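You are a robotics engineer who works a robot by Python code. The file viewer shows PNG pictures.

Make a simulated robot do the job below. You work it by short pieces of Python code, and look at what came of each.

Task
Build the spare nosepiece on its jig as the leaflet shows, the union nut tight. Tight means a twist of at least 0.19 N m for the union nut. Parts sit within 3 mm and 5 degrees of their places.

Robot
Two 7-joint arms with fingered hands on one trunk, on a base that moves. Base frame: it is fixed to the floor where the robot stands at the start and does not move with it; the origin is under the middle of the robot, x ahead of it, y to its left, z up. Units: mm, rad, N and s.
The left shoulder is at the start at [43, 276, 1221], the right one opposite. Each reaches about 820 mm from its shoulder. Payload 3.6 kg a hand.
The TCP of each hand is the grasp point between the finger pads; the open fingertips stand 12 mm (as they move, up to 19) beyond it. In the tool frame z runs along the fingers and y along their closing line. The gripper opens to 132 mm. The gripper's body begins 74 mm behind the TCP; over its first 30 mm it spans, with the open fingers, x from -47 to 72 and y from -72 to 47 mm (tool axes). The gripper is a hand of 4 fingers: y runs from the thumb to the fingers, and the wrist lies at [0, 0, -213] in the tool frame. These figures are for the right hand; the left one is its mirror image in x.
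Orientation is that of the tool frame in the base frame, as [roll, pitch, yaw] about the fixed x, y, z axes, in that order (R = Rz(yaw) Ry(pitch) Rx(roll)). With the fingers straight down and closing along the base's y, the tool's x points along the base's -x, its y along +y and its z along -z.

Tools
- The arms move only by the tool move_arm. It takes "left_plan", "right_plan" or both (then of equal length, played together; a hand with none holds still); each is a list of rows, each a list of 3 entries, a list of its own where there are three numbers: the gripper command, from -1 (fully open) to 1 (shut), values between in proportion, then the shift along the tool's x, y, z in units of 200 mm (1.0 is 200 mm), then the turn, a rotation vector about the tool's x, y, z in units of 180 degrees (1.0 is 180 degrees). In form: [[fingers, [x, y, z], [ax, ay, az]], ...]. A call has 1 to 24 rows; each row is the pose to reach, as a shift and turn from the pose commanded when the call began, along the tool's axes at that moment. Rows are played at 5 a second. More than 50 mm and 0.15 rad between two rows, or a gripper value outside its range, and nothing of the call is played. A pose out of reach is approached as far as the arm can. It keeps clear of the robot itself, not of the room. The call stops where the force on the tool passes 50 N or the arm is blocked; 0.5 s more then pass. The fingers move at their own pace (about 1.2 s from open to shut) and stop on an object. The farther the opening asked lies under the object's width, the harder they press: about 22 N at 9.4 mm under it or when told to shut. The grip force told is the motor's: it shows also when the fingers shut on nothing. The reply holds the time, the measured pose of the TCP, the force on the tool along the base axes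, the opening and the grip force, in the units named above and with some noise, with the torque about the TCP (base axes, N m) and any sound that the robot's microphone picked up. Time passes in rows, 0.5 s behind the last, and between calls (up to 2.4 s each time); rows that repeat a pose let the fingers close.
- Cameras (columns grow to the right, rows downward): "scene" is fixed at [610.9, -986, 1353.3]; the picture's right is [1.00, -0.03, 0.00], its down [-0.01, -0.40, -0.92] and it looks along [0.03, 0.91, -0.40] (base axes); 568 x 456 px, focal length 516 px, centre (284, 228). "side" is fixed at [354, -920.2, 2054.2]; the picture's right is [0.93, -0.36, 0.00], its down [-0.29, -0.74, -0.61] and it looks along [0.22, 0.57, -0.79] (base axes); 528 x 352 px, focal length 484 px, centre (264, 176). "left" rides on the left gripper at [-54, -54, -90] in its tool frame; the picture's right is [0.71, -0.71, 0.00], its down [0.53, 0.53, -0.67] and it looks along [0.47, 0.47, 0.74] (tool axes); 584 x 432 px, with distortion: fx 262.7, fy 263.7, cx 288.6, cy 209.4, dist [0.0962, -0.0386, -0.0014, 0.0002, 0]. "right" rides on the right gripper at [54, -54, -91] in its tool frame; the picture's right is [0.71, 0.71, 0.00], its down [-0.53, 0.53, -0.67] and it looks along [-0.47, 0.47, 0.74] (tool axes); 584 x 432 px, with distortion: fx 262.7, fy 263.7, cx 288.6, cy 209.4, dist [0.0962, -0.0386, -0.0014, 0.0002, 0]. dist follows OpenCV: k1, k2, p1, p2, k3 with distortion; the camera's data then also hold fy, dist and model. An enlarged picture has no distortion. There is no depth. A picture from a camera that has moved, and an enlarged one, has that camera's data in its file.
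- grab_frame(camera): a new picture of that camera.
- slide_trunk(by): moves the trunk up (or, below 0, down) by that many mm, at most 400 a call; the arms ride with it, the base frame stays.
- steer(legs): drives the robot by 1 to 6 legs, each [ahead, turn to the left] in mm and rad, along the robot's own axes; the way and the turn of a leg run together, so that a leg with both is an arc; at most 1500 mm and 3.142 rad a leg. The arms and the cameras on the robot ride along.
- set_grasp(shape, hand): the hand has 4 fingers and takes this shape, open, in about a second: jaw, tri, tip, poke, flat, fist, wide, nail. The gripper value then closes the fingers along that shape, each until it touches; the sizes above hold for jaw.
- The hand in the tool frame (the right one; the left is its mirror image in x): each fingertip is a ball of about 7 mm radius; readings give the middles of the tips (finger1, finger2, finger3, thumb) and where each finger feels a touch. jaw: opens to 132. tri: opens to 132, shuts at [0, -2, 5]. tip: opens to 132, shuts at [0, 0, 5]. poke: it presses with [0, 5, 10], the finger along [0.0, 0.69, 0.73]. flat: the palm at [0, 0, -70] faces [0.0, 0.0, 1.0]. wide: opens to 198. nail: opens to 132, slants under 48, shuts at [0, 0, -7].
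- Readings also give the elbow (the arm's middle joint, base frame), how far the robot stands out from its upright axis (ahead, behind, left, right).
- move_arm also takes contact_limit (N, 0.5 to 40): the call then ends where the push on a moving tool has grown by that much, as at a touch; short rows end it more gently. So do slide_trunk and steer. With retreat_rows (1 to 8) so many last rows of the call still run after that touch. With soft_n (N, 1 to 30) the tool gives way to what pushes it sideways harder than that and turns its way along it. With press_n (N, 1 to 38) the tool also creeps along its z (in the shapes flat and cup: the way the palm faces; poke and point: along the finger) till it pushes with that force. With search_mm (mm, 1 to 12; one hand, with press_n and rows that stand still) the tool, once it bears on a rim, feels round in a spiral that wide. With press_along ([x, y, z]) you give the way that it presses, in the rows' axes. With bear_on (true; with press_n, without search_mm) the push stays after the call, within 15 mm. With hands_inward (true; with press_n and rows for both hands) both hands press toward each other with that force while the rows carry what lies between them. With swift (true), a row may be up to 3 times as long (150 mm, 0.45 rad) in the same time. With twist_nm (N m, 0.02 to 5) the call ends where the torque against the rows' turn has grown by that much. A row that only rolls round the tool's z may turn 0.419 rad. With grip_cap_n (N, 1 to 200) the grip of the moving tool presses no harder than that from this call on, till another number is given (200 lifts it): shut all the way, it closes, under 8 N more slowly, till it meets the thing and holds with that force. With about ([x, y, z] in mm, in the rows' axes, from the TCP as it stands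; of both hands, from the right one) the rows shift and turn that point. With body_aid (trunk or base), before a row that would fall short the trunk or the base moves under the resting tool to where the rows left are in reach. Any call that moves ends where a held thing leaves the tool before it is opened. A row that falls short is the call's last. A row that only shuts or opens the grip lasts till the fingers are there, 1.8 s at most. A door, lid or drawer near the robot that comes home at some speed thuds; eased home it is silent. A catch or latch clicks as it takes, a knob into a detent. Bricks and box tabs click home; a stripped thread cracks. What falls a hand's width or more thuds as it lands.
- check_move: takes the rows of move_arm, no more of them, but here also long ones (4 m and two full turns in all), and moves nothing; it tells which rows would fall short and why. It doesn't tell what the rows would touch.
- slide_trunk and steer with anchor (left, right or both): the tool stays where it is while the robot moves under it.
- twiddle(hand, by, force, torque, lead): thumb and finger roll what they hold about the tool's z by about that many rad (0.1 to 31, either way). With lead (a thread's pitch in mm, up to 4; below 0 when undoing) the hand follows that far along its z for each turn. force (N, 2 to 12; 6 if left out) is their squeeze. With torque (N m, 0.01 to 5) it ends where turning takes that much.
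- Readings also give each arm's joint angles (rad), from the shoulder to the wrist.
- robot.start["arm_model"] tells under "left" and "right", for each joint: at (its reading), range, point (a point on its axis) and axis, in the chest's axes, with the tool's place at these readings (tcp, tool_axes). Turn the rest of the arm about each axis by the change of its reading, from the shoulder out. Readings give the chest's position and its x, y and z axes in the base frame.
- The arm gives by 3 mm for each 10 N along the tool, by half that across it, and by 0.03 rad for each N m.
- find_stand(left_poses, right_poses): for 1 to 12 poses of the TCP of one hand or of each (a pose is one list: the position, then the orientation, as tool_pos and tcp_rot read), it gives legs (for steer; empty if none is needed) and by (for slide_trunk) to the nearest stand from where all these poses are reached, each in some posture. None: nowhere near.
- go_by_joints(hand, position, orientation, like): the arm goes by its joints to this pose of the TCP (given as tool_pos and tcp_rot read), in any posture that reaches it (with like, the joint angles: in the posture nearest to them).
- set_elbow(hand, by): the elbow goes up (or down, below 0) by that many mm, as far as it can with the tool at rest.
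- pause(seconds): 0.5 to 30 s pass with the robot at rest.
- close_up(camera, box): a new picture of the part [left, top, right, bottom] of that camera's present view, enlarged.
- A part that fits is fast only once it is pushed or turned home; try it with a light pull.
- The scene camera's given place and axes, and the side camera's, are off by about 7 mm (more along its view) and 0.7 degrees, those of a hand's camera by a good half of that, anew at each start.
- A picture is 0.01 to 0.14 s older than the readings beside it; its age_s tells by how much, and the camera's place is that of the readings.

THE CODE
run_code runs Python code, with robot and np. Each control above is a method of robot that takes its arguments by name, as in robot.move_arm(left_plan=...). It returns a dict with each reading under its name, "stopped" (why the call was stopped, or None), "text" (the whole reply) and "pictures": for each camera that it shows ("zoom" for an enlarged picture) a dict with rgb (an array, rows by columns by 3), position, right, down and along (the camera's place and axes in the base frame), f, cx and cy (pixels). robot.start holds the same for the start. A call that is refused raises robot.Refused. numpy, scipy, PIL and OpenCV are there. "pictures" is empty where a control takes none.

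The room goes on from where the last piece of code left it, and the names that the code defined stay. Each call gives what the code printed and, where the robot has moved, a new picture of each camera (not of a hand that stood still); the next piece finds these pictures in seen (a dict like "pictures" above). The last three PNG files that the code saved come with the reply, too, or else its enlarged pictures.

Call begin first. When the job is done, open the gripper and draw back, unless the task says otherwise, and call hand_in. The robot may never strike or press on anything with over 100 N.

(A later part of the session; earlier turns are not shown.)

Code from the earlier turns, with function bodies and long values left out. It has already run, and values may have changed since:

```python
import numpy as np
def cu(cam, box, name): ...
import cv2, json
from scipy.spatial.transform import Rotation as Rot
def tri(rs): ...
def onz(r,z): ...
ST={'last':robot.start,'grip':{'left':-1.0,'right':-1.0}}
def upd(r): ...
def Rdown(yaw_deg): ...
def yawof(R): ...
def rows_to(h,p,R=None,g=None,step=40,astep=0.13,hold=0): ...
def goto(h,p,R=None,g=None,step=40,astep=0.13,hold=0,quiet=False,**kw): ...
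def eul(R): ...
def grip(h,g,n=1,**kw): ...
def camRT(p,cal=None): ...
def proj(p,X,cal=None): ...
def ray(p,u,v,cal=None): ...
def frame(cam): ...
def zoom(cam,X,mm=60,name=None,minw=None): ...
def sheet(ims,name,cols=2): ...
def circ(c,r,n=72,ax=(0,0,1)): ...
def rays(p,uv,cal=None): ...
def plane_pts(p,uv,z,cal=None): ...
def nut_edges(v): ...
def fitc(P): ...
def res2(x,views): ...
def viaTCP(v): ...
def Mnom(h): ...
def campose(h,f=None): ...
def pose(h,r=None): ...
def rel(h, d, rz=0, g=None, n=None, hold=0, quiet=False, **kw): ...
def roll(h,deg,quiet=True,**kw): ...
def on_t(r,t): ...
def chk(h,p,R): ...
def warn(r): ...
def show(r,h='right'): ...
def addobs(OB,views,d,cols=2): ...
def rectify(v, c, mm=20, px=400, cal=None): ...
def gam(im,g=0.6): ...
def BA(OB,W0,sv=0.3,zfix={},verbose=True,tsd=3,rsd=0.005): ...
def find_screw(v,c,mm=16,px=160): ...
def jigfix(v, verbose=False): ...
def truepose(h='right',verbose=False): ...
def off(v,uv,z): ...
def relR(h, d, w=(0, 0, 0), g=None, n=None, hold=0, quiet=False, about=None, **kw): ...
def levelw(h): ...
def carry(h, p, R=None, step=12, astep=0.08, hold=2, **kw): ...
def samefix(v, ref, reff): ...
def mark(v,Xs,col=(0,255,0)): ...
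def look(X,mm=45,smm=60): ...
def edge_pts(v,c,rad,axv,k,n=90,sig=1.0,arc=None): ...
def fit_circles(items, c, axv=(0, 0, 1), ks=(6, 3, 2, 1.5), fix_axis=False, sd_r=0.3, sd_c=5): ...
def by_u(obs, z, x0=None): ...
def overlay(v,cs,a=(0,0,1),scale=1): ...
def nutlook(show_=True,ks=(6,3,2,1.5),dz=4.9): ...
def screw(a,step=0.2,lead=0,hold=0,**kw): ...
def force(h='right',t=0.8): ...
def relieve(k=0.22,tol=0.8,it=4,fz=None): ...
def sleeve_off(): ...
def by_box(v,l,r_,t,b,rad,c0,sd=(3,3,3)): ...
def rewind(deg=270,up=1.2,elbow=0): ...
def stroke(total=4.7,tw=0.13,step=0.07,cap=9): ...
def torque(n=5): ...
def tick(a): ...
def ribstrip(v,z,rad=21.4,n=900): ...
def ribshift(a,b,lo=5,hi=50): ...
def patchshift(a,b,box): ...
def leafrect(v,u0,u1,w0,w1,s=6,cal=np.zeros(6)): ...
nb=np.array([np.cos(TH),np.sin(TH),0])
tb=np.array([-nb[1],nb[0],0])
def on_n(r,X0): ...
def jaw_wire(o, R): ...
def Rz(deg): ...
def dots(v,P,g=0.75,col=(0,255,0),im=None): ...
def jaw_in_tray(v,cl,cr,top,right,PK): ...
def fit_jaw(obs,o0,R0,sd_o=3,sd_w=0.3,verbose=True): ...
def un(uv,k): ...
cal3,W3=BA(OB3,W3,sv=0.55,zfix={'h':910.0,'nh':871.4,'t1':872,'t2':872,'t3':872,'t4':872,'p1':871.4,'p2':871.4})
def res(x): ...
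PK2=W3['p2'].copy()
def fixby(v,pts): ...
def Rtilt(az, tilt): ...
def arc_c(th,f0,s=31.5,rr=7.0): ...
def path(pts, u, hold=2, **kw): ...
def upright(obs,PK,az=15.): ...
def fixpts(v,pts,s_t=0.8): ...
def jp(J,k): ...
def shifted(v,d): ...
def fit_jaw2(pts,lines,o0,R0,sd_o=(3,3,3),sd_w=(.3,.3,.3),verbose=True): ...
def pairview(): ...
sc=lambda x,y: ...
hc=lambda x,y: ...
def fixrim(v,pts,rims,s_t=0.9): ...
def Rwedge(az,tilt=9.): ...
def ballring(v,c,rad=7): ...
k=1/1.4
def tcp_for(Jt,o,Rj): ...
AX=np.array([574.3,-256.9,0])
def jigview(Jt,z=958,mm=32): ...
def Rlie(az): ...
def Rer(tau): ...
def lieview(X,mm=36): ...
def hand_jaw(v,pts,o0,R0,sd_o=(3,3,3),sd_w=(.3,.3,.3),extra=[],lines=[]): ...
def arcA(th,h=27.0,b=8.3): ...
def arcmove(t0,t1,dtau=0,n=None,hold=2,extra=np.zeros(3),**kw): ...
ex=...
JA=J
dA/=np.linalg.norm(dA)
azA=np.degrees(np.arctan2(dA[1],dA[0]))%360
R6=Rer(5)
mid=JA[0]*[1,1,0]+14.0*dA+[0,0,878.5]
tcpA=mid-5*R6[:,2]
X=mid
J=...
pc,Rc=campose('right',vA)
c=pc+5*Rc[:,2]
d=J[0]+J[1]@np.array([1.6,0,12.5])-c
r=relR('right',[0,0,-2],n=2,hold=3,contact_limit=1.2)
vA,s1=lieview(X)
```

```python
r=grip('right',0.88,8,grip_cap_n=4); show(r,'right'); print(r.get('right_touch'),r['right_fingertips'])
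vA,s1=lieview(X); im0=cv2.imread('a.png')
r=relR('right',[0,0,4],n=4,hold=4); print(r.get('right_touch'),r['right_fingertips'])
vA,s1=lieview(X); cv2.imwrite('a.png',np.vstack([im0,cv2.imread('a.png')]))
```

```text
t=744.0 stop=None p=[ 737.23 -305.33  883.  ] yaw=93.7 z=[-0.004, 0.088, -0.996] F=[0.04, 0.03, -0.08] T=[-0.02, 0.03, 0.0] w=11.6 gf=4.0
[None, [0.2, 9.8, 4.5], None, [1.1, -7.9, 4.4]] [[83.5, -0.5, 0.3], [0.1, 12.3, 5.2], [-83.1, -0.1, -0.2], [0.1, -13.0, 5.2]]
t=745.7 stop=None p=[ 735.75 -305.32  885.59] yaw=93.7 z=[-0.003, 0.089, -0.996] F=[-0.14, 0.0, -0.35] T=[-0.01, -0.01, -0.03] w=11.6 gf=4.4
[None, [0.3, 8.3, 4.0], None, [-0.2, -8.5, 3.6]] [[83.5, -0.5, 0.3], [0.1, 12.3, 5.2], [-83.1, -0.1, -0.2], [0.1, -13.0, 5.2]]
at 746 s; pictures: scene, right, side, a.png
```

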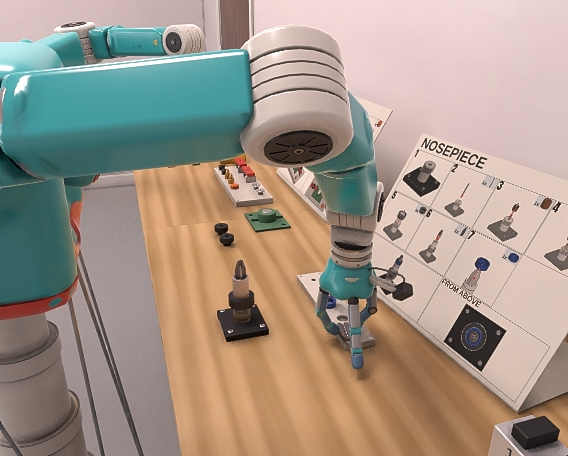

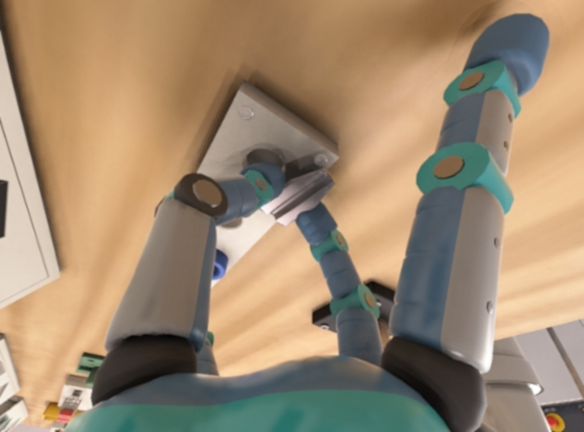

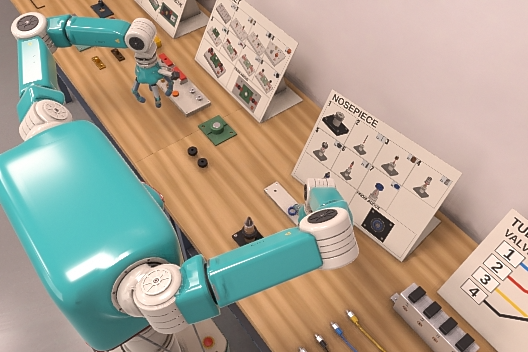

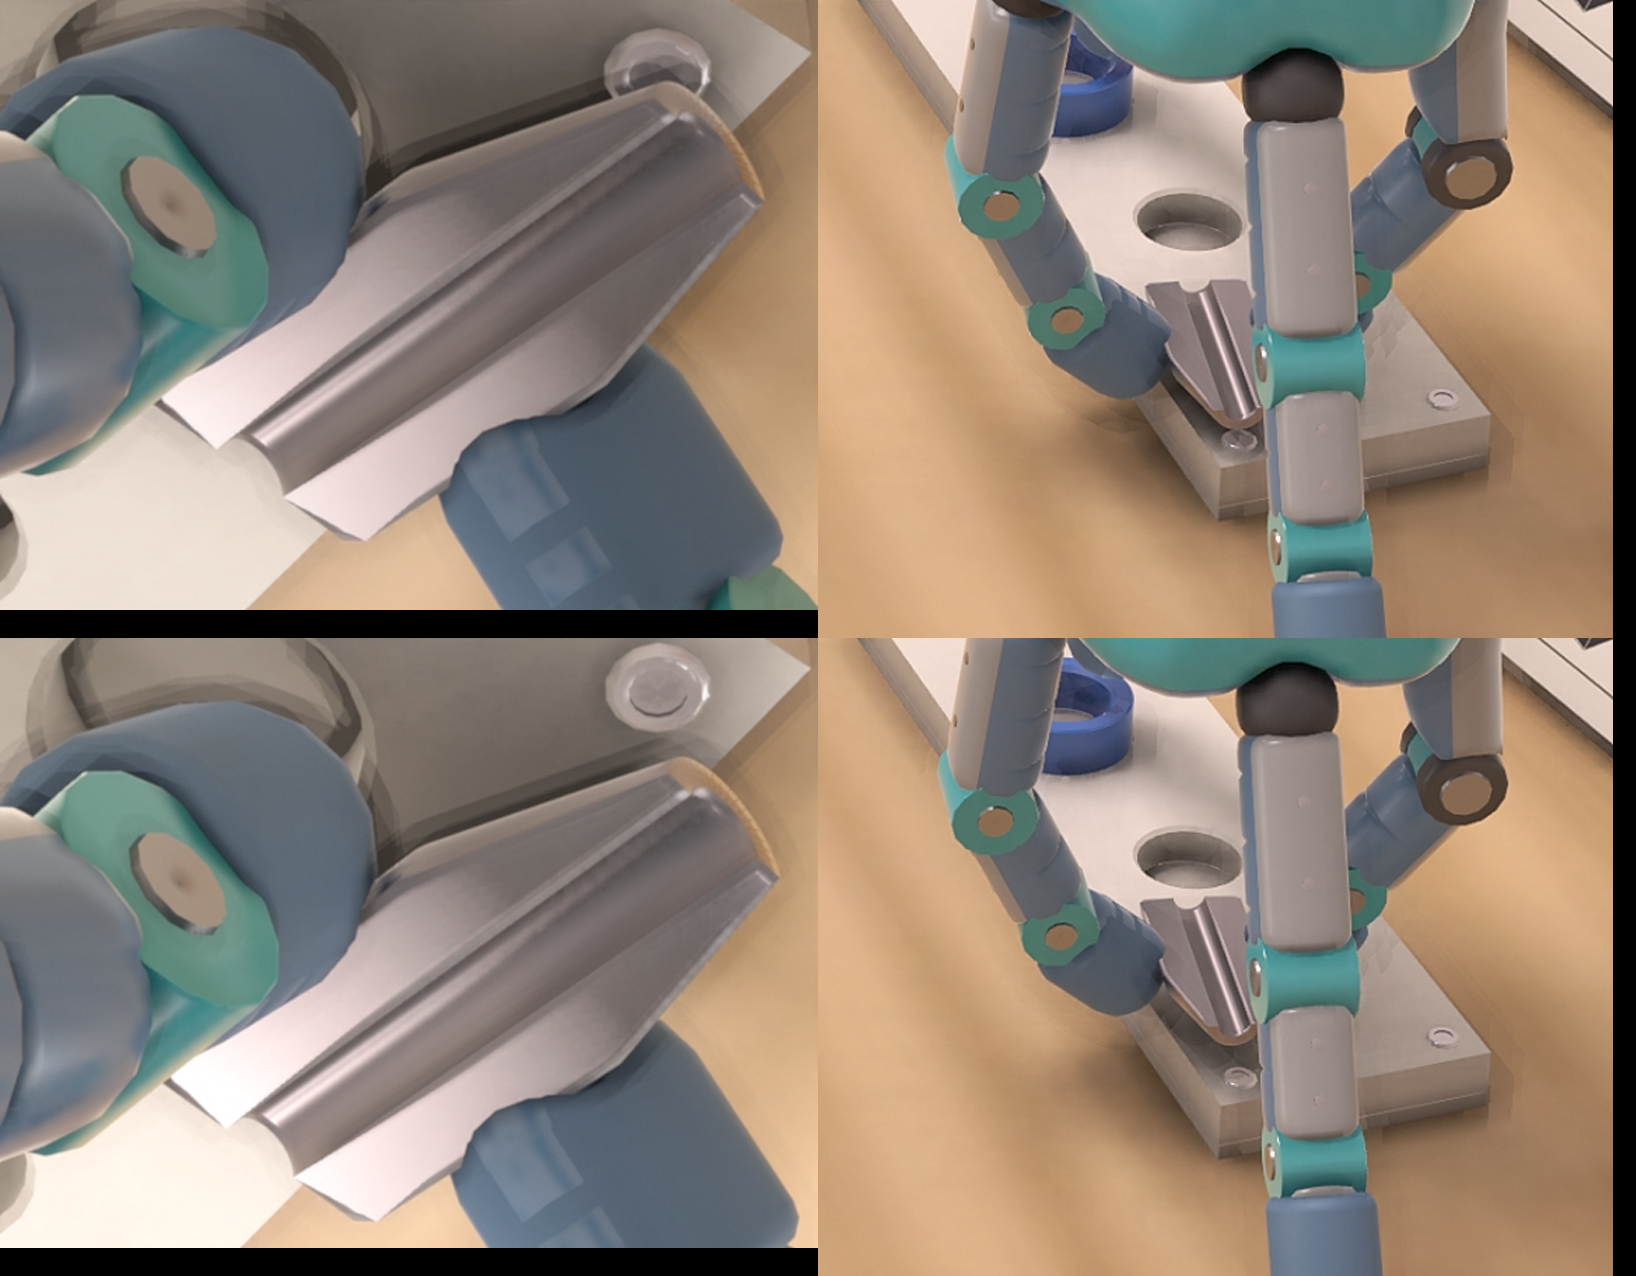

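```python
def handzoom():
    p=dict(robot.close_up(camera='right',box=[225,130,375,241])['pictures']['zoom']); p['cam']='right'; p['tcp']=pose('right'); return p
v0=handzoom()
r=upd(robot.pause(seconds=8)); show(r,'right'); print(r.get('right_touch'))
v1=handzoom()
sheet([cv2.resize(gam(v['rgb'],.8),None,fx=1.4,fy=1.4,interpolation=cv2.INTER_CUBIC) for v in (v0,v1)],'a.png',2); print(v1['rgb'].shape)
```

```text
t=753.7 stop=None p=[ 735.74 -305.33  885.49] yaw=93.7 z=[-0.003, 0.089, -0.996] F=[0.0, -0.05, -0.24] T=[-0.02, -0.01, 0.02] w=11.6 gf=4.3
[None, [-0.1, 9.2, 3.6], None, [-0.8, -7.9, 4.7]]
(436, 584, 3)
at 754 s; pictures: scene, side, a.png
```

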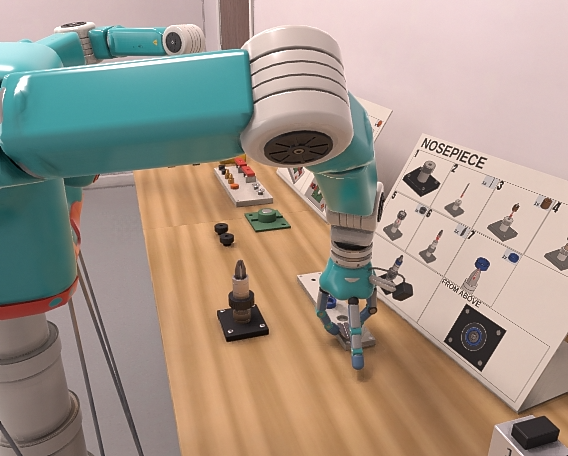

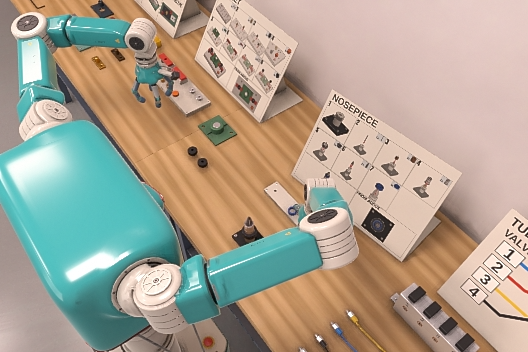

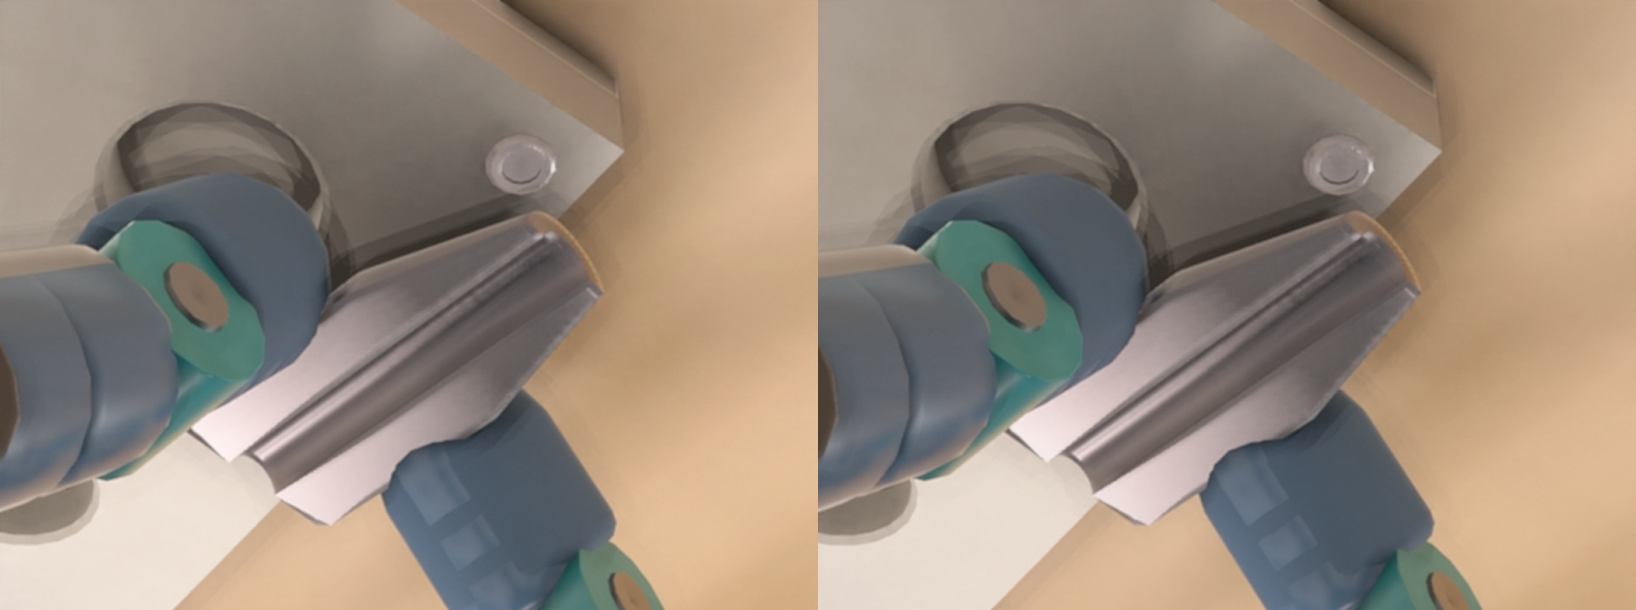

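```python
J=hand_jaw(v1,{'t+':(527,222),'t-':(604,293),'s-':(497,424),'b-':(333,525)},JA[0]+[0,0,4],JA[1],sd_o=(5,5,3),sd_w=(.1,.03,.3))
def Rins(az,phi,up=True):
    # hand stands toward azimuth az, leaning phi from the vertical; up: tool x on the upper side
    u=np.array([np.cos(np.radians(az)),np.sin(np.radians(az)),0]); a=np.radians(phi); Z=np.array([0,0,1.])
    z=-(np.sin(a)*u+np.cos(a)*Z); x=(-np.cos(a)*u+np.sin(a)*Z)*(1 if up else -1); return np.c_[x,np.cross(z,x),z]
for az in (105.25,150,195.25,285.25):
  for phi in (55,75):
    for up in (True,False):
        R=Rins(az,phi,up); ps=[list(map(float,np.r_[AX+[0,0,z]-5*R[:,2],Rot.from_matrix(R).as_euler('xyz')])) for z in (962,1000)]
        f=robot.find_stand(right_poses=ps); print(az,phi,up,f.get('legs'),f.get('by'))
print(f['text'][:400])
am=robot.start['arm_model']['right']; print(am)
```

```text
foot [ 734.6 -293.7  885.4] incl -1.7 | pinch centre in jaw (back,side,h) [ 4.5  0.4 11.4] closing line in jaw [ 0.03 -1.   -0.  ]
105.25 55 True [] -100.0
105.25 55 False [] -100.0
105.25 75 True [[0.0, -1.571], [-150.0, 0.0], [0.0, 1.571]] 0.0
105.25 75 False [[0.0, -1.571], [-150.0, 0.0], [0.0, 1.571]] 0.0
150 55 True [] 0.0
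150 55 False [] -100.0
150 75 True [[0.0, -1.571], [-75.0, 0.0], [0.0, 1.571]] 0.0
150 75 False [[0.0, -0.785], [-106.1, 0.0], [0.0, 0.785]] 0.0
195.25 55 True [] 0.0
195.25 55 False [] 0.0
195.25 75 True [] 100.0
195.25 75 False [] 100.0
285.25 55 True [] 0.0
285.25 55 False [] 0.0
285.25 75 True [] 0.0
285.25 75 False [] 0.0
legs: []
by: 0.0
{'at': [1.25611, 1.42593, -0.65991, 1.7832, -1.31563, 2.01114, 2.30157], 'range': [[-1.15192, 2.96706], [-0.40143, 2.56563], [-2.56563, 2.56563], [0.03491, 2.51327], [-2.86234, 2.86234], [-2.00713, 2.00713], [-3.00197, 3.00197]], 'point': [[18.9, -214.5, 1.5], [38.0, -278.5, 14.8], [76.3, -362.9, 27.9], [188.1, -547.5, 72.4], [266.0, -514.9, 119.5], [396.5, -396.6, 205.0], [397.4, -396.6, 150.0]], 'axis': [[-0.0003, -0.9553, 0.2956], [-0.3086, -0.281, -0.9087], [0.4091, -0.9017, 0.14], [-0.4892, -0.0872, 0.8678], [0.6667, 0.604, 0.4366], [-0.6675, 0.7445, -0.0106], [0.0156, -0.0002, -0.9999]], 'slides': [False, False, False, False, False, False, False], 'tcp': [399.9, -396.6, -7.9], 'tool_axes': [[-0.9999, -0.0002, -0.0156], [-0.0002, 1.0, -0.0002], [0.0156, -0.0002, -0.9999]]}
at 754 s; pictures: scene, side
```

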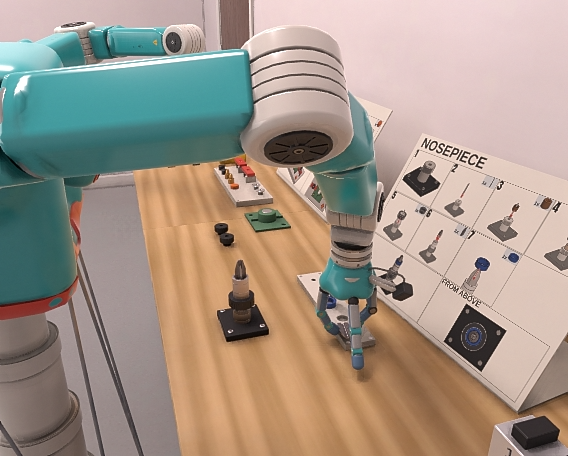

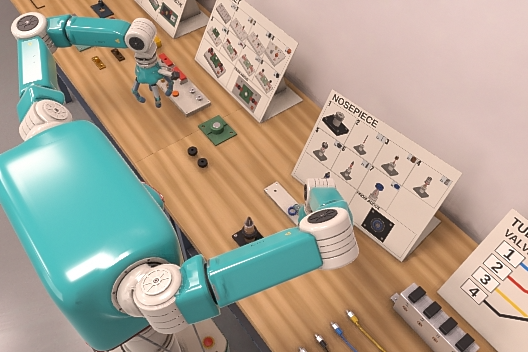

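```python
f=frame('scene')
for uv in ((348,270),(430,338),(520,412)):
    X=onz(ray(f,*uv),860); print(X.round(0),((X-PK2)@nb).round(0),((X-PK2)@tb).round(0))
pc,Rc=campose('right',v1)
J=hand_jaw(v1,{'t+':(527,222),'t-':(604,293),'s-':(497,424),'b-':(333,525)},JA[0]+[0,0,3],JA[1],sd_o=(5,5,.15),sd_w=(.03,.03,.3))
JAt=(Rc.T@(J[0]-pc),Rc.T@J[1]); print(JAt)
r=relR('right',[0,0,14],n=4,hold=1)
p,R=pose('right')
r=carry('right',p+[4,1,0],Rz(-78.2)@R,step=8,astep=0.09); print(r.get('right_touch'),r["right joints allow a turn about the tool's z of"])
vA,s1=lieview(PK2+[-6,0,14])
```

```text
[779. -70. 860.] 87.0 217.0
[ 876. -303.  860.] 119.0 -33.0
[ 946. -469.  860.] 143.0 -212.0
foot [ 733.3 -292.5  883.3] incl -2.7 | pinch centre in jaw (back,side,h) [ 2.2  1.8 12.6] closing line in jaw [ 0.05 -1.    0.01]
(array([-12.71,   1.64,   3.29]), array([[ 0.04,  0.01,  1.  ],
       [ 0.05, -1.  ,  0.01],
       [ 1.  ,  0.05, -0.04]]))
t=754.8 stop=None p=[ 736.22 -305.31  900.48] yaw=93.8 z=[-0.005, 0.089, -0.996] F=[-0.6, 0.2, -0.7] T=[0.03, 0.02, 0.02] w=11.6 gf=4.1
t=760.0 stop=None p=[ 740.48 -305.35  901.63] yaw=15.5 z=[0.084, 0.022, -0.996] F=[0.12, 0.08, -0.45] T=[-0.03, -0.03, -0.03] w=11.6 gf=3.9
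[None, [0.1, 8.8, 4.0], None, [-0.4, -8.3, 4.3]] [0.698, -5.585]
at 760 s; pictures: scene, right, side, a.png
```

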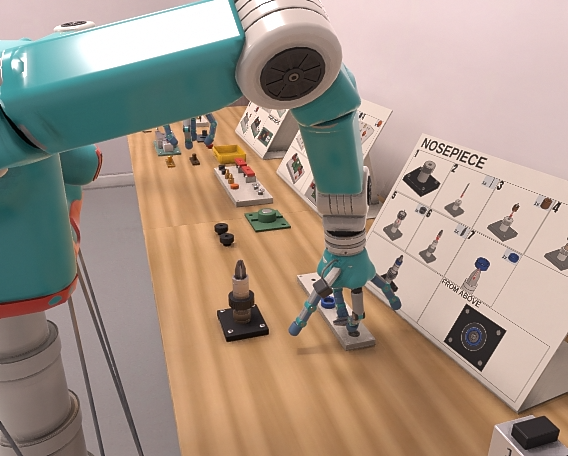

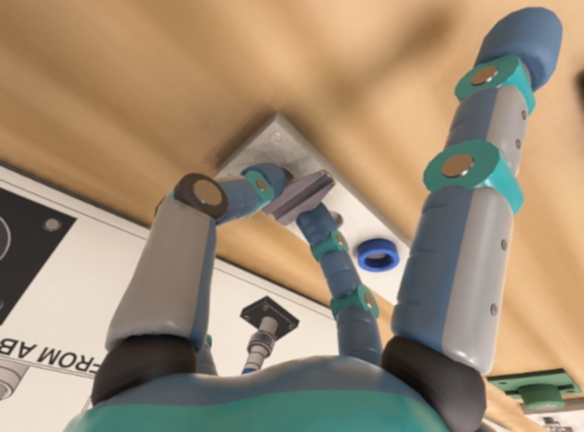

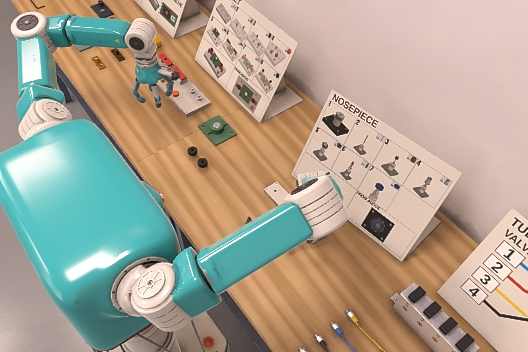

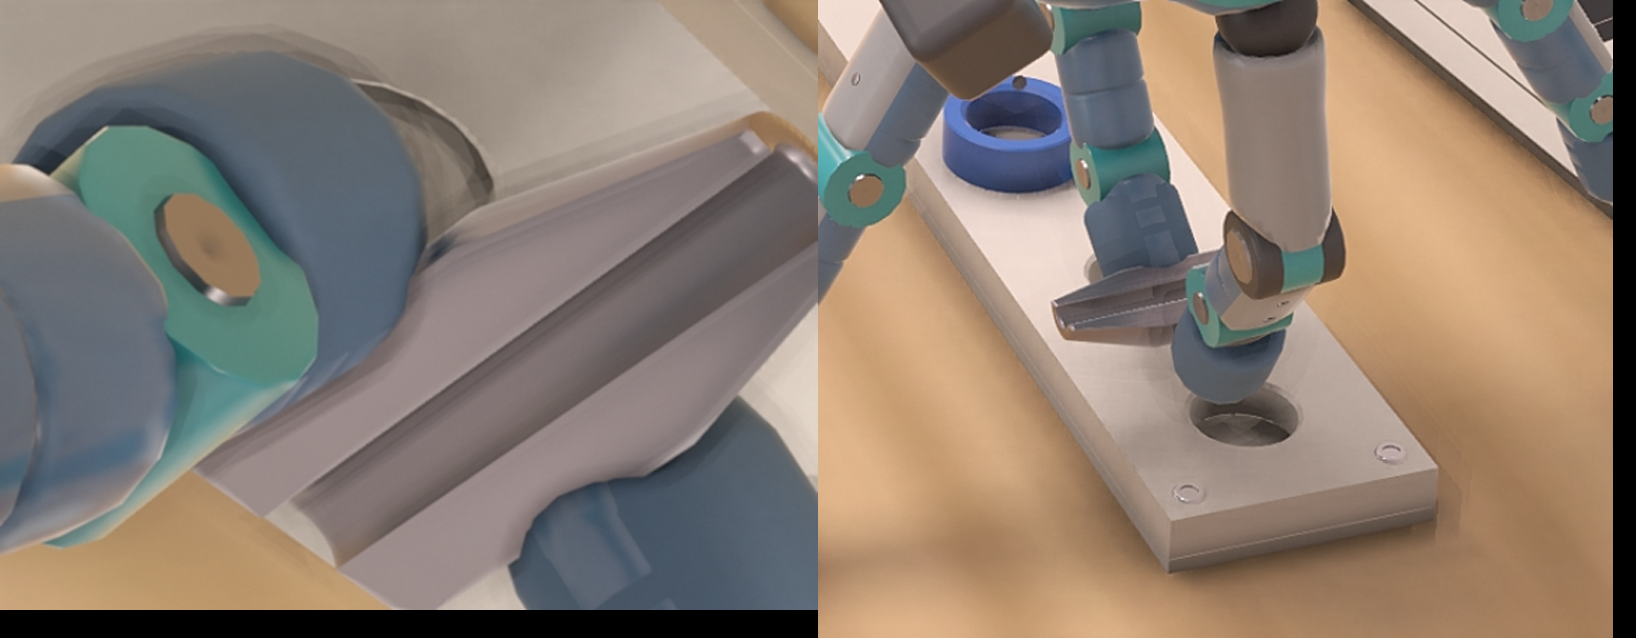

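```python
dA=-nb.copy(); wA=np.cross([0,0,1],dA); azA=195.25
r=carry('right',pose('right')[0]+[2,0.5,-3],Rer(-10),step=8,astep=0.06); print(r.get('right_touch'),r['right_fingertips'])
v1=handzoom(); s1=zoom('scene',PK2+[-8,0,18],32)
pc,Rc=campose('right',v1); Jn=(pc+Rc@JAt[0],Rc@JAt[1])
sheet([cv2.resize(dots(v,np.vstack([jaw_wire(*Jn)[38:],circ(PK2*[1,1,0]+[0,0,871.4],10.2,24)])),None,fx=1.4,fy=1.4,interpolation=cv2.INTER_CUBIC) for v in (v1,s1)],'a.png',2)
```

```text
t=762.2 stop=None p=[ 742.75 -303.83  898.11] yaw=15.1 z=[-0.161, -0.048, -0.986] F=[-0.28, 0.23, -0.09] T=[0.03, -0.02, -0.02] w=12.1 gf=4.3
[None, [-0.5, 7.4, 4.3], None, [-0.3, -7.9, 3.7]] [[87.2, -0.2, -2.4], [0.3, 12.8, 4.7], [-82.5, 0.3, 0.2], [0.3, -13.2, 6.1]]
at 762 s; pictures: scene, right, side, a.png
```

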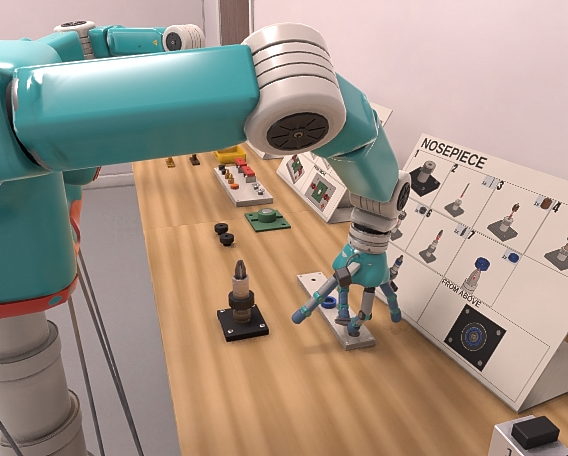

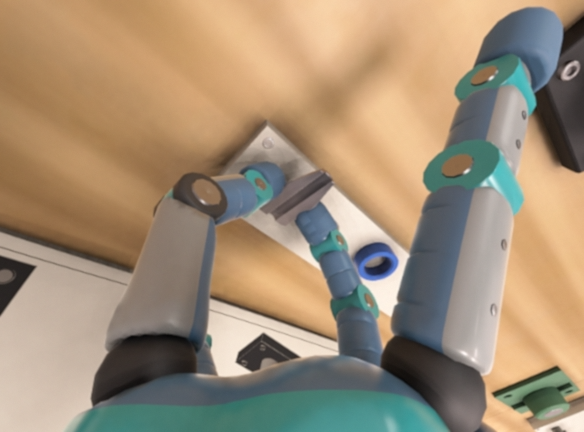

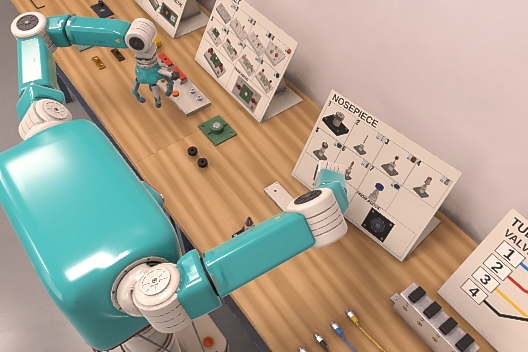

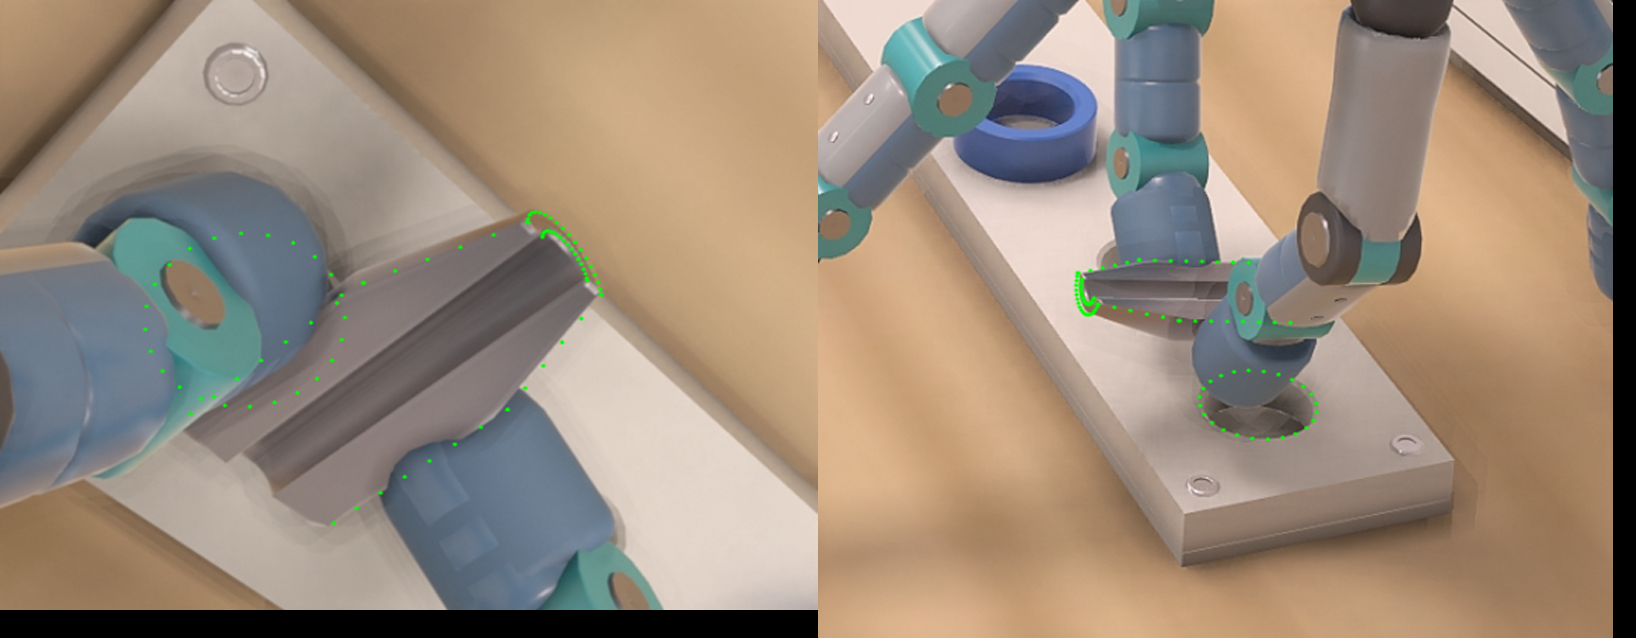

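```python
v1f=fixpts(v1,[(W3['t3'],np.array([236,73])*k)])
ex=[(s1,'t-',np.array([1083-818,273])*k),(s1,'t+',np.array([1096-818,304])*k)]
J=hand_jaw(v1f,{'t+':(524,221),'t-':(602,293),'s-':(497,422),'b-':(331,524)},Jn[0],Jn[1],sd_o=(3,3,2),sd_w=(.05,.05,.1),extra=ex,lines=[(s1,'b-','s-',np.array([1225-818,263])*k),(s1,'b+','s+',np.array([1195-818,321])*k)])
pc,Rc=campose('right',v1f); JAt=(Rc.T@(J[0]-pc),Rc.T@J[1]); print(JAt)
low=J[0]+9*J[1][:,0]; print('foot lower edge n,t,z',(low-PK2)@nb,(low-PK2)@tb,low[2],'pinch',pc+5*Rc[:,2],'az',np.degrees(np.arctan2(J[1][1,2],J[1][0,2]))%360)
```

```text
shift [-0.02 -0.4  -0.14] res [-0.04 -0.07]
foot [ 753.9 -300.3  893.3] incl 12.4 | pinch centre in jaw (back,side,h) [ 2.9  1.2 12.3] closing line in jaw [ 0.04 -1.    0.01]
(array([-12.45,   0.95,   2.62]), array([[ 0.05,  0.01,  1.  ],
       [ 0.04, -1.  ,  0.01],
       [ 1.  ,  0.04, -0.05]]))
foot lower edge n,t,z -0.15738239238142657 1.9323491491732676 884.5011503661186 pinch [ 741.92 -304.48  893.04] az 194.60124256666694
at 762 s; pictures: none, as the robot has not moved
```

```python
r=relR('right',4.4*nb-1.9*tb,w=[0,0,np.radians(0.6)],n=2,hold=1)
r=relR('right',[0,0,-11],n=5,hold=3,contact_limit=1.5); print(r.get('right_touch'),r['right_fingertips'])
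def pkview(Jt=None):
    v1=handzoom(); s1=zoom('scene',PK2+[-8,0,12],32)
    pc,Rc=campose('right',v1); P=circ(PK2*[1,1,0]+[0,0,871.4],10.2,24); Jn=None
    if Jt is not None: Jn=(pc+Rc@Jt[0],Rc@Jt[1]); P=np.vstack([P,jaw_wire(*Jn)[38:]])
    sheet([cv2.resize(dots(v,np.vstack([P,[W3['t3']]])),None,fx=1.4,fy=1.4,interpolation=cv2.INTER_CUBIC) for v in (v1,s1)],'a.png',2); return v1,s1,Jn
v1,s1,Jn=pkview(JAt)
low=Jn[0]+9*Jn[1][:,0]; print('foot lower edge n,t,z',(low-PK2)@nb,(low-PK2)@tb,low[2])
```

```text
t=762.8 stop=None p=[ 747.07 -306.19  898.28] yaw=15.6 z=[-0.162, -0.051, -0.985] F=[0.0, 0.1, 0.5] T=[-0.02, 0.0, 0.02] w=12.1 gf=3.7
t=764.6 stop=None p=[ 745.75 -304.82  885.9 ] yaw=15.7 z=[-0.164, -0.052, -0.985] F=[0.27, -0.3, -0.19] T=[0.01, 0.01, 0.0] w=12.1 gf=3.6
[None, [0.1, 9.0, 4.4], None, [0.0, -8.6, 3.6]] [[87.2, -0.2, -2.4], [0.3, 12.8, 4.7], [-82.5, 0.3, 0.2], [-0.3, -13.1, 5.2]]
foot lower edge n,t,z 2.5333737666611973 0.6651608999264662 872.3871154949383
at 765 s; pictures: scene, right, side, a.png
```

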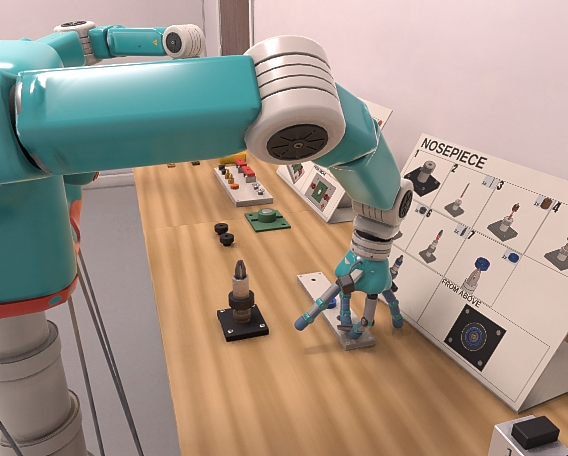

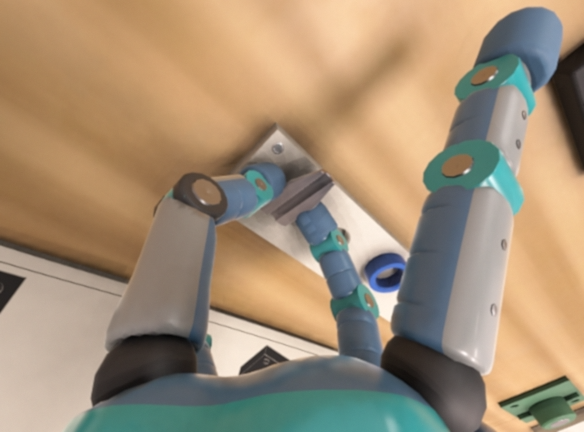

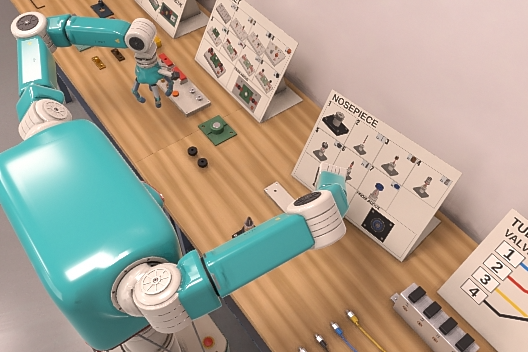

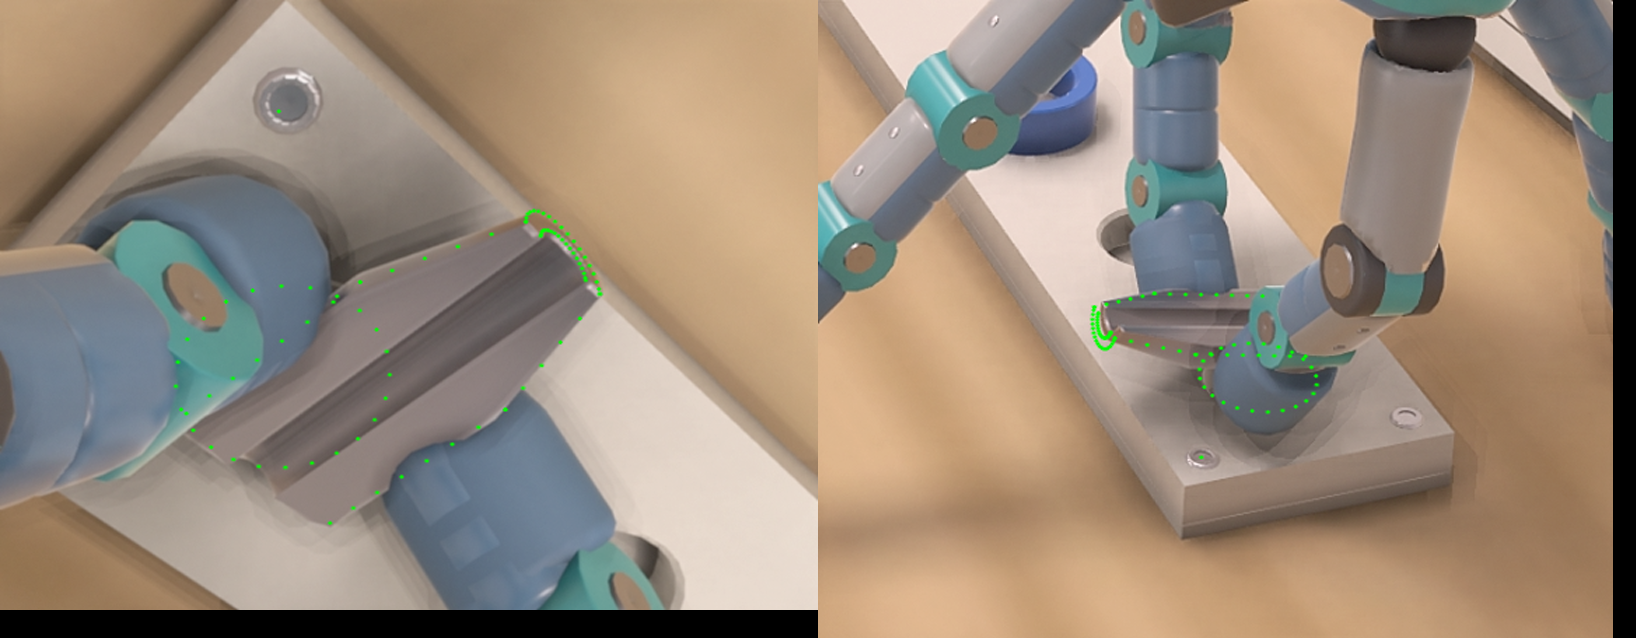

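```python
v1f=fixpts(v1,[(W3['t3'],np.array([288,100])*k)])
ex=[(s1,'t-',np.array([1103-818,302])*k),(s1,'t+',np.array([1117-818,333])*k)]
J=hand_jaw(v1f,{'t+':(524,221),'t-':(602,293),'s-':(497,422),'b-':(331,524)},Jn[0],Jn[1],sd_o=(3,3,2),sd_w=(.02,.02,.1),extra=ex)
low=J[0]+9*J[1][:,0]; print('foot lower edge n,t,z',(low-PK2)@nb,(low-PK2)@tb,low[2],'az',np.degrees(np.arctan2(J[1][1,2],J[1][0,2]))%360)
```

```text
shift [1.08 0.33 0.27] res [-0.14  0.16]
foot [ 757.9 -300.8  882.1] incl 12.8 | pinch centre in jaw (back,side,h) [ 3.6  0.8 11.9] closing line in jaw [ 0.05 -1.    0.  ]
foot lower edge n,t,z 3.41865433135686 0.34333753130874095 873.3804744312775 az 195.4109017514069
at 765 s; pictures: none, as the robot has not moved
```

```python
r=relR('right',1.0*nb-0.3*tb,n=1,hold=1)
for i in range(3):
    r=relR('right',[0,0,-0.8],n=1,hold=3,contact_limit=1.2); print(r.get('right_touch'))
    if r['stopped'] or r['right_mean force'][2]>0.6: break
r=relR('right',[0,0,0.4],n=1,hold=1)
gs=list(np.linspace(0.84,0.66,12))+[0.62,0.62]
r=upd(robot.move_arm(right_plan=[[float(g),[0,0,0.0001*(i%2)],[0,0,0]] for i,g in enumerate(gs)])); ST['grip']['right']=0.62; show(r,'right')
v1,s1,_=pkview(); im0=cv2.imread('a.png')
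r=relR('right',[0,0,18],n=4,hold=2)
v1,s1,_=pkview(); cv2.imwrite('a.png',np.vstack([im0,cv2.imread('a.png')]))
```

```text
t=765.1 stop=None p=[ 747.29 -304.6   887.2 ] yaw=15.6 z=[-0.162, -0.051, -0.986] F=[-0.5, 0.1, -1.2] T=[-0.02, -0.01, 0.02] w=12.1 gf=4.4
t=766.1 stop=None p=[ 746.96 -304.87  885.68] yaw=15.6 z=[-0.161, -0.05, -0.986] F=[-0.12, 0.02, 0.0] T=[0.01, 0.0, -0.02] w=12.1 gf=3.6
[None, [-0.2, 8.8, 4.4], None, [-0.2, -8.1, 3.7]]
t=767.1 stop=None p=[ 747.06 -304.72  884.88] yaw=15.7 z=[-0.164, -0.051, -0.985] F=[0.16, 0.28, -0.25] T=[0.02, 0.02, 0.02] w=12.1 gf=3.9
[None, [-0.9, 8.6, 4.4], None, [-0.5, -8.2, 3.8]]
t=768.1 stop=None p=[ 747.07 -304.83  884.98] yaw=15.7 z=[-0.163, -0.051, -0.985] F=[-0.01, -0.1, -0.03] T=[-0.01, 0.02, 0.02] w=12.1 gf=3.7
[None, [0.4, 9.0, 4.1], None, [-0.1, -7.6, 3.8]]
t=768.6 stop=None p=[ 747.07 -304.82  884.98] yaw=15.7 z=[-0.164, -0.051, -0.985] F=[-0.1, 0.5, -0.3] T=[-0.02, -0.03, 0.02] w=12.1 gf=3.8
t=771.8 stop=None p=[ 747.07 -304.83  885.08] yaw=15.7 z=[-0.163, -0.051, -0.985] F=[0.04, -0.19, 0.01] T=[-0.01, -0.02, 0.0] w=23.9 gf=0.0
t=773.2 stop=None p=[ 746.08 -304.75  903.42] yaw=15.7 z=[-0.162, -0.051, -0.986] F=[0.1, -0.19, 0.08] T=[0.01, 0.02, -0.01] w=23.9 gf=0.0
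at 773 s; pictures: scene, right, side, a.png
```

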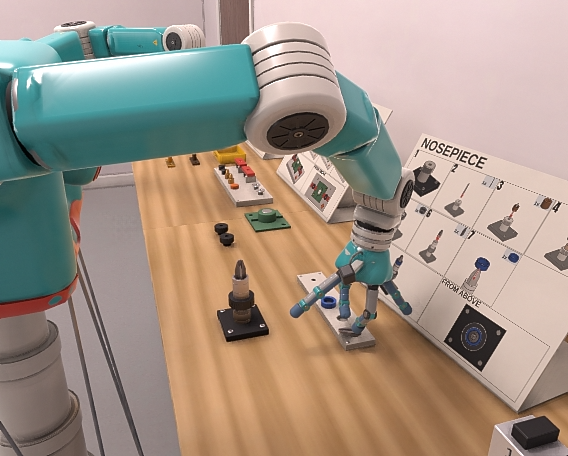

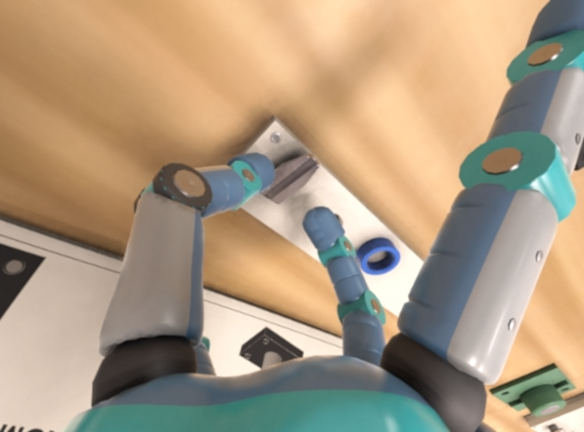

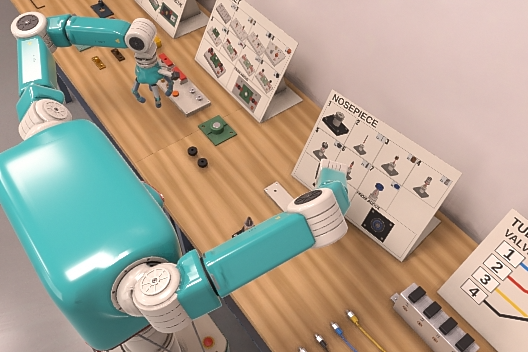

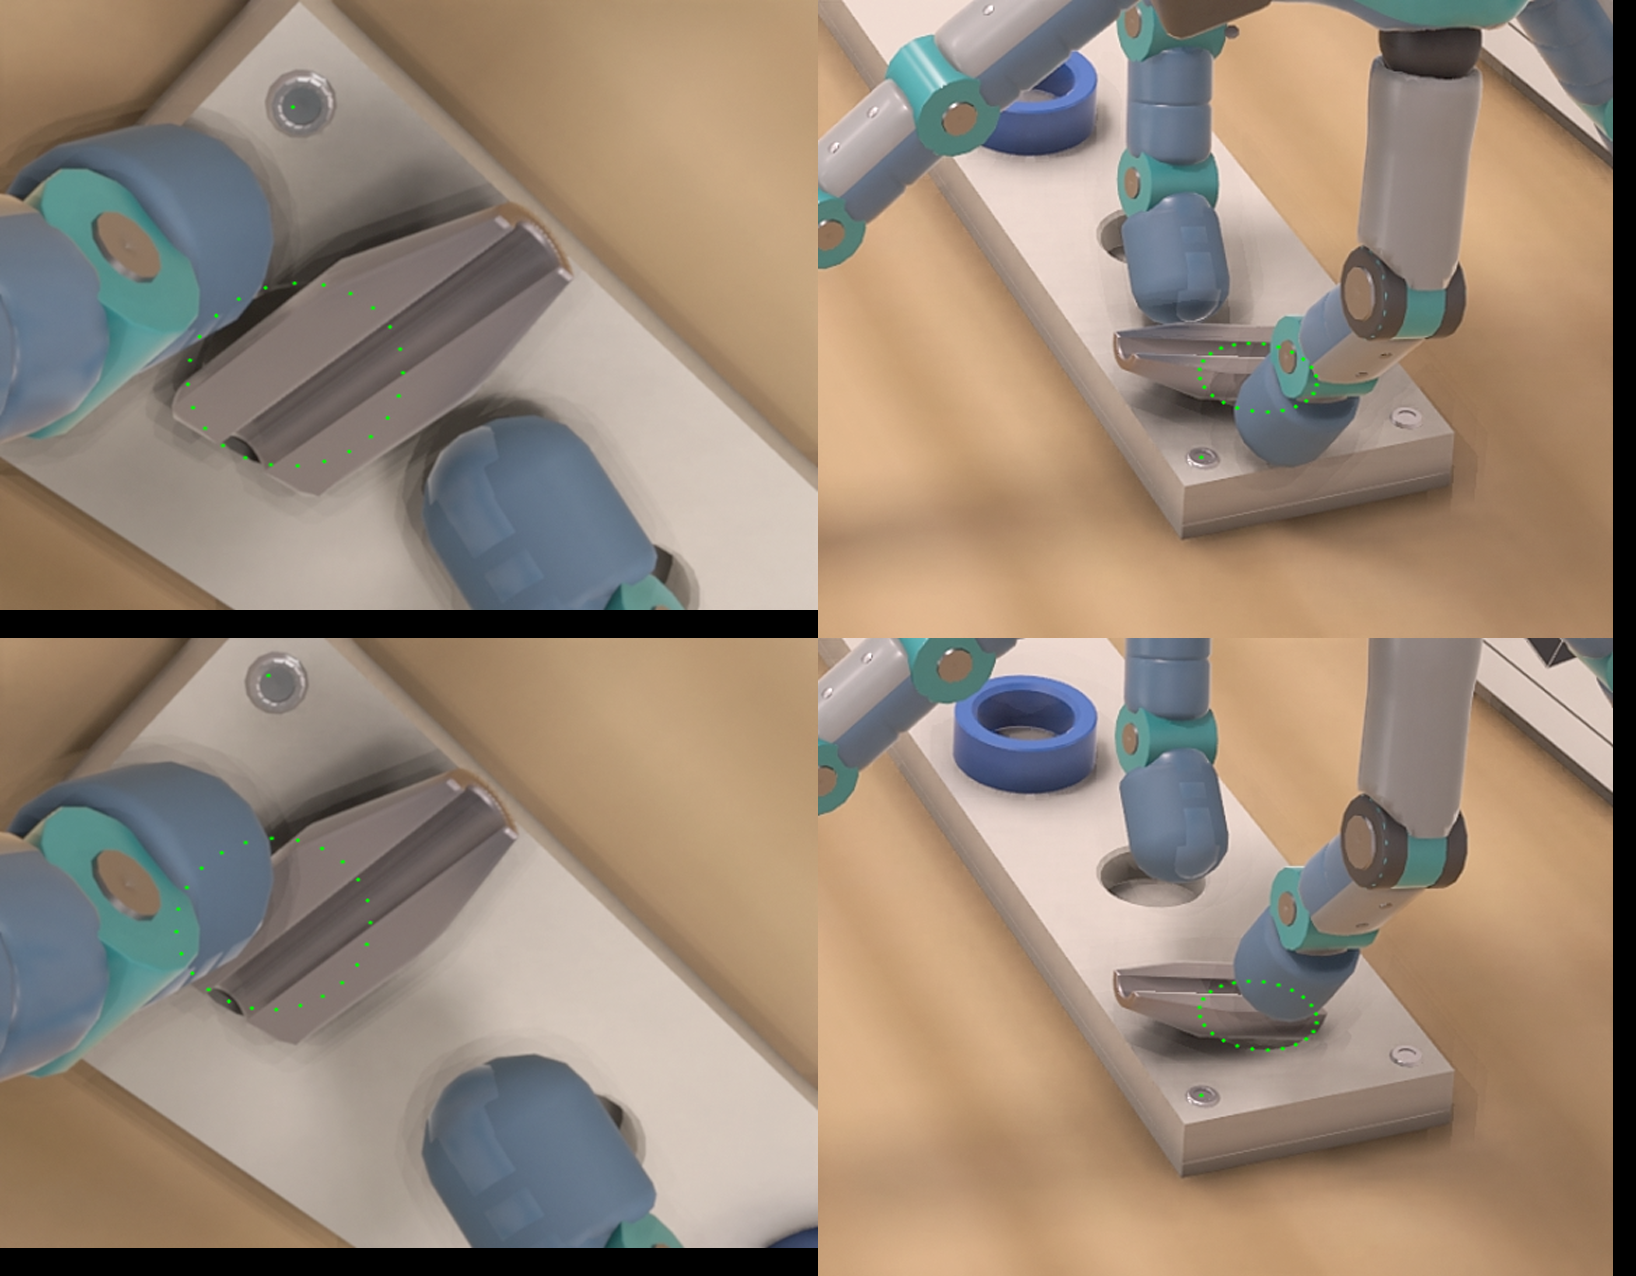

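```python
r=carry('right',pose('right')[0]+[-8,-12,22],Rer(0),step=15)
vA=zoom('right',PK2+[-8,-6,8],40); s1=zoom('scene',PK2+[-8,0,12],32)
sheet([cv2.resize(dots(v,np.vstack([circ(PK2*[1,1,0]+[0,0,871.4],10.2,24),[W3['t3']],[W3['t4']]])),None,fx=1.4,fy=1.4,interpolation=cv2.INTER_CUBIC) for v in (vA,s1)],'a.png',2)
```

```text
t=774.5 stop=None p=[ 739.58 -317.84  924.84] yaw=15.5 z=[-0.003, -0.002, -1.0] F=[-0.5, -0.31, 0.01] T=[0.0, 0.02, -0.04] w=23.9 gf=0.1
at 775 s; pictures: scene, right, side, a.png
```

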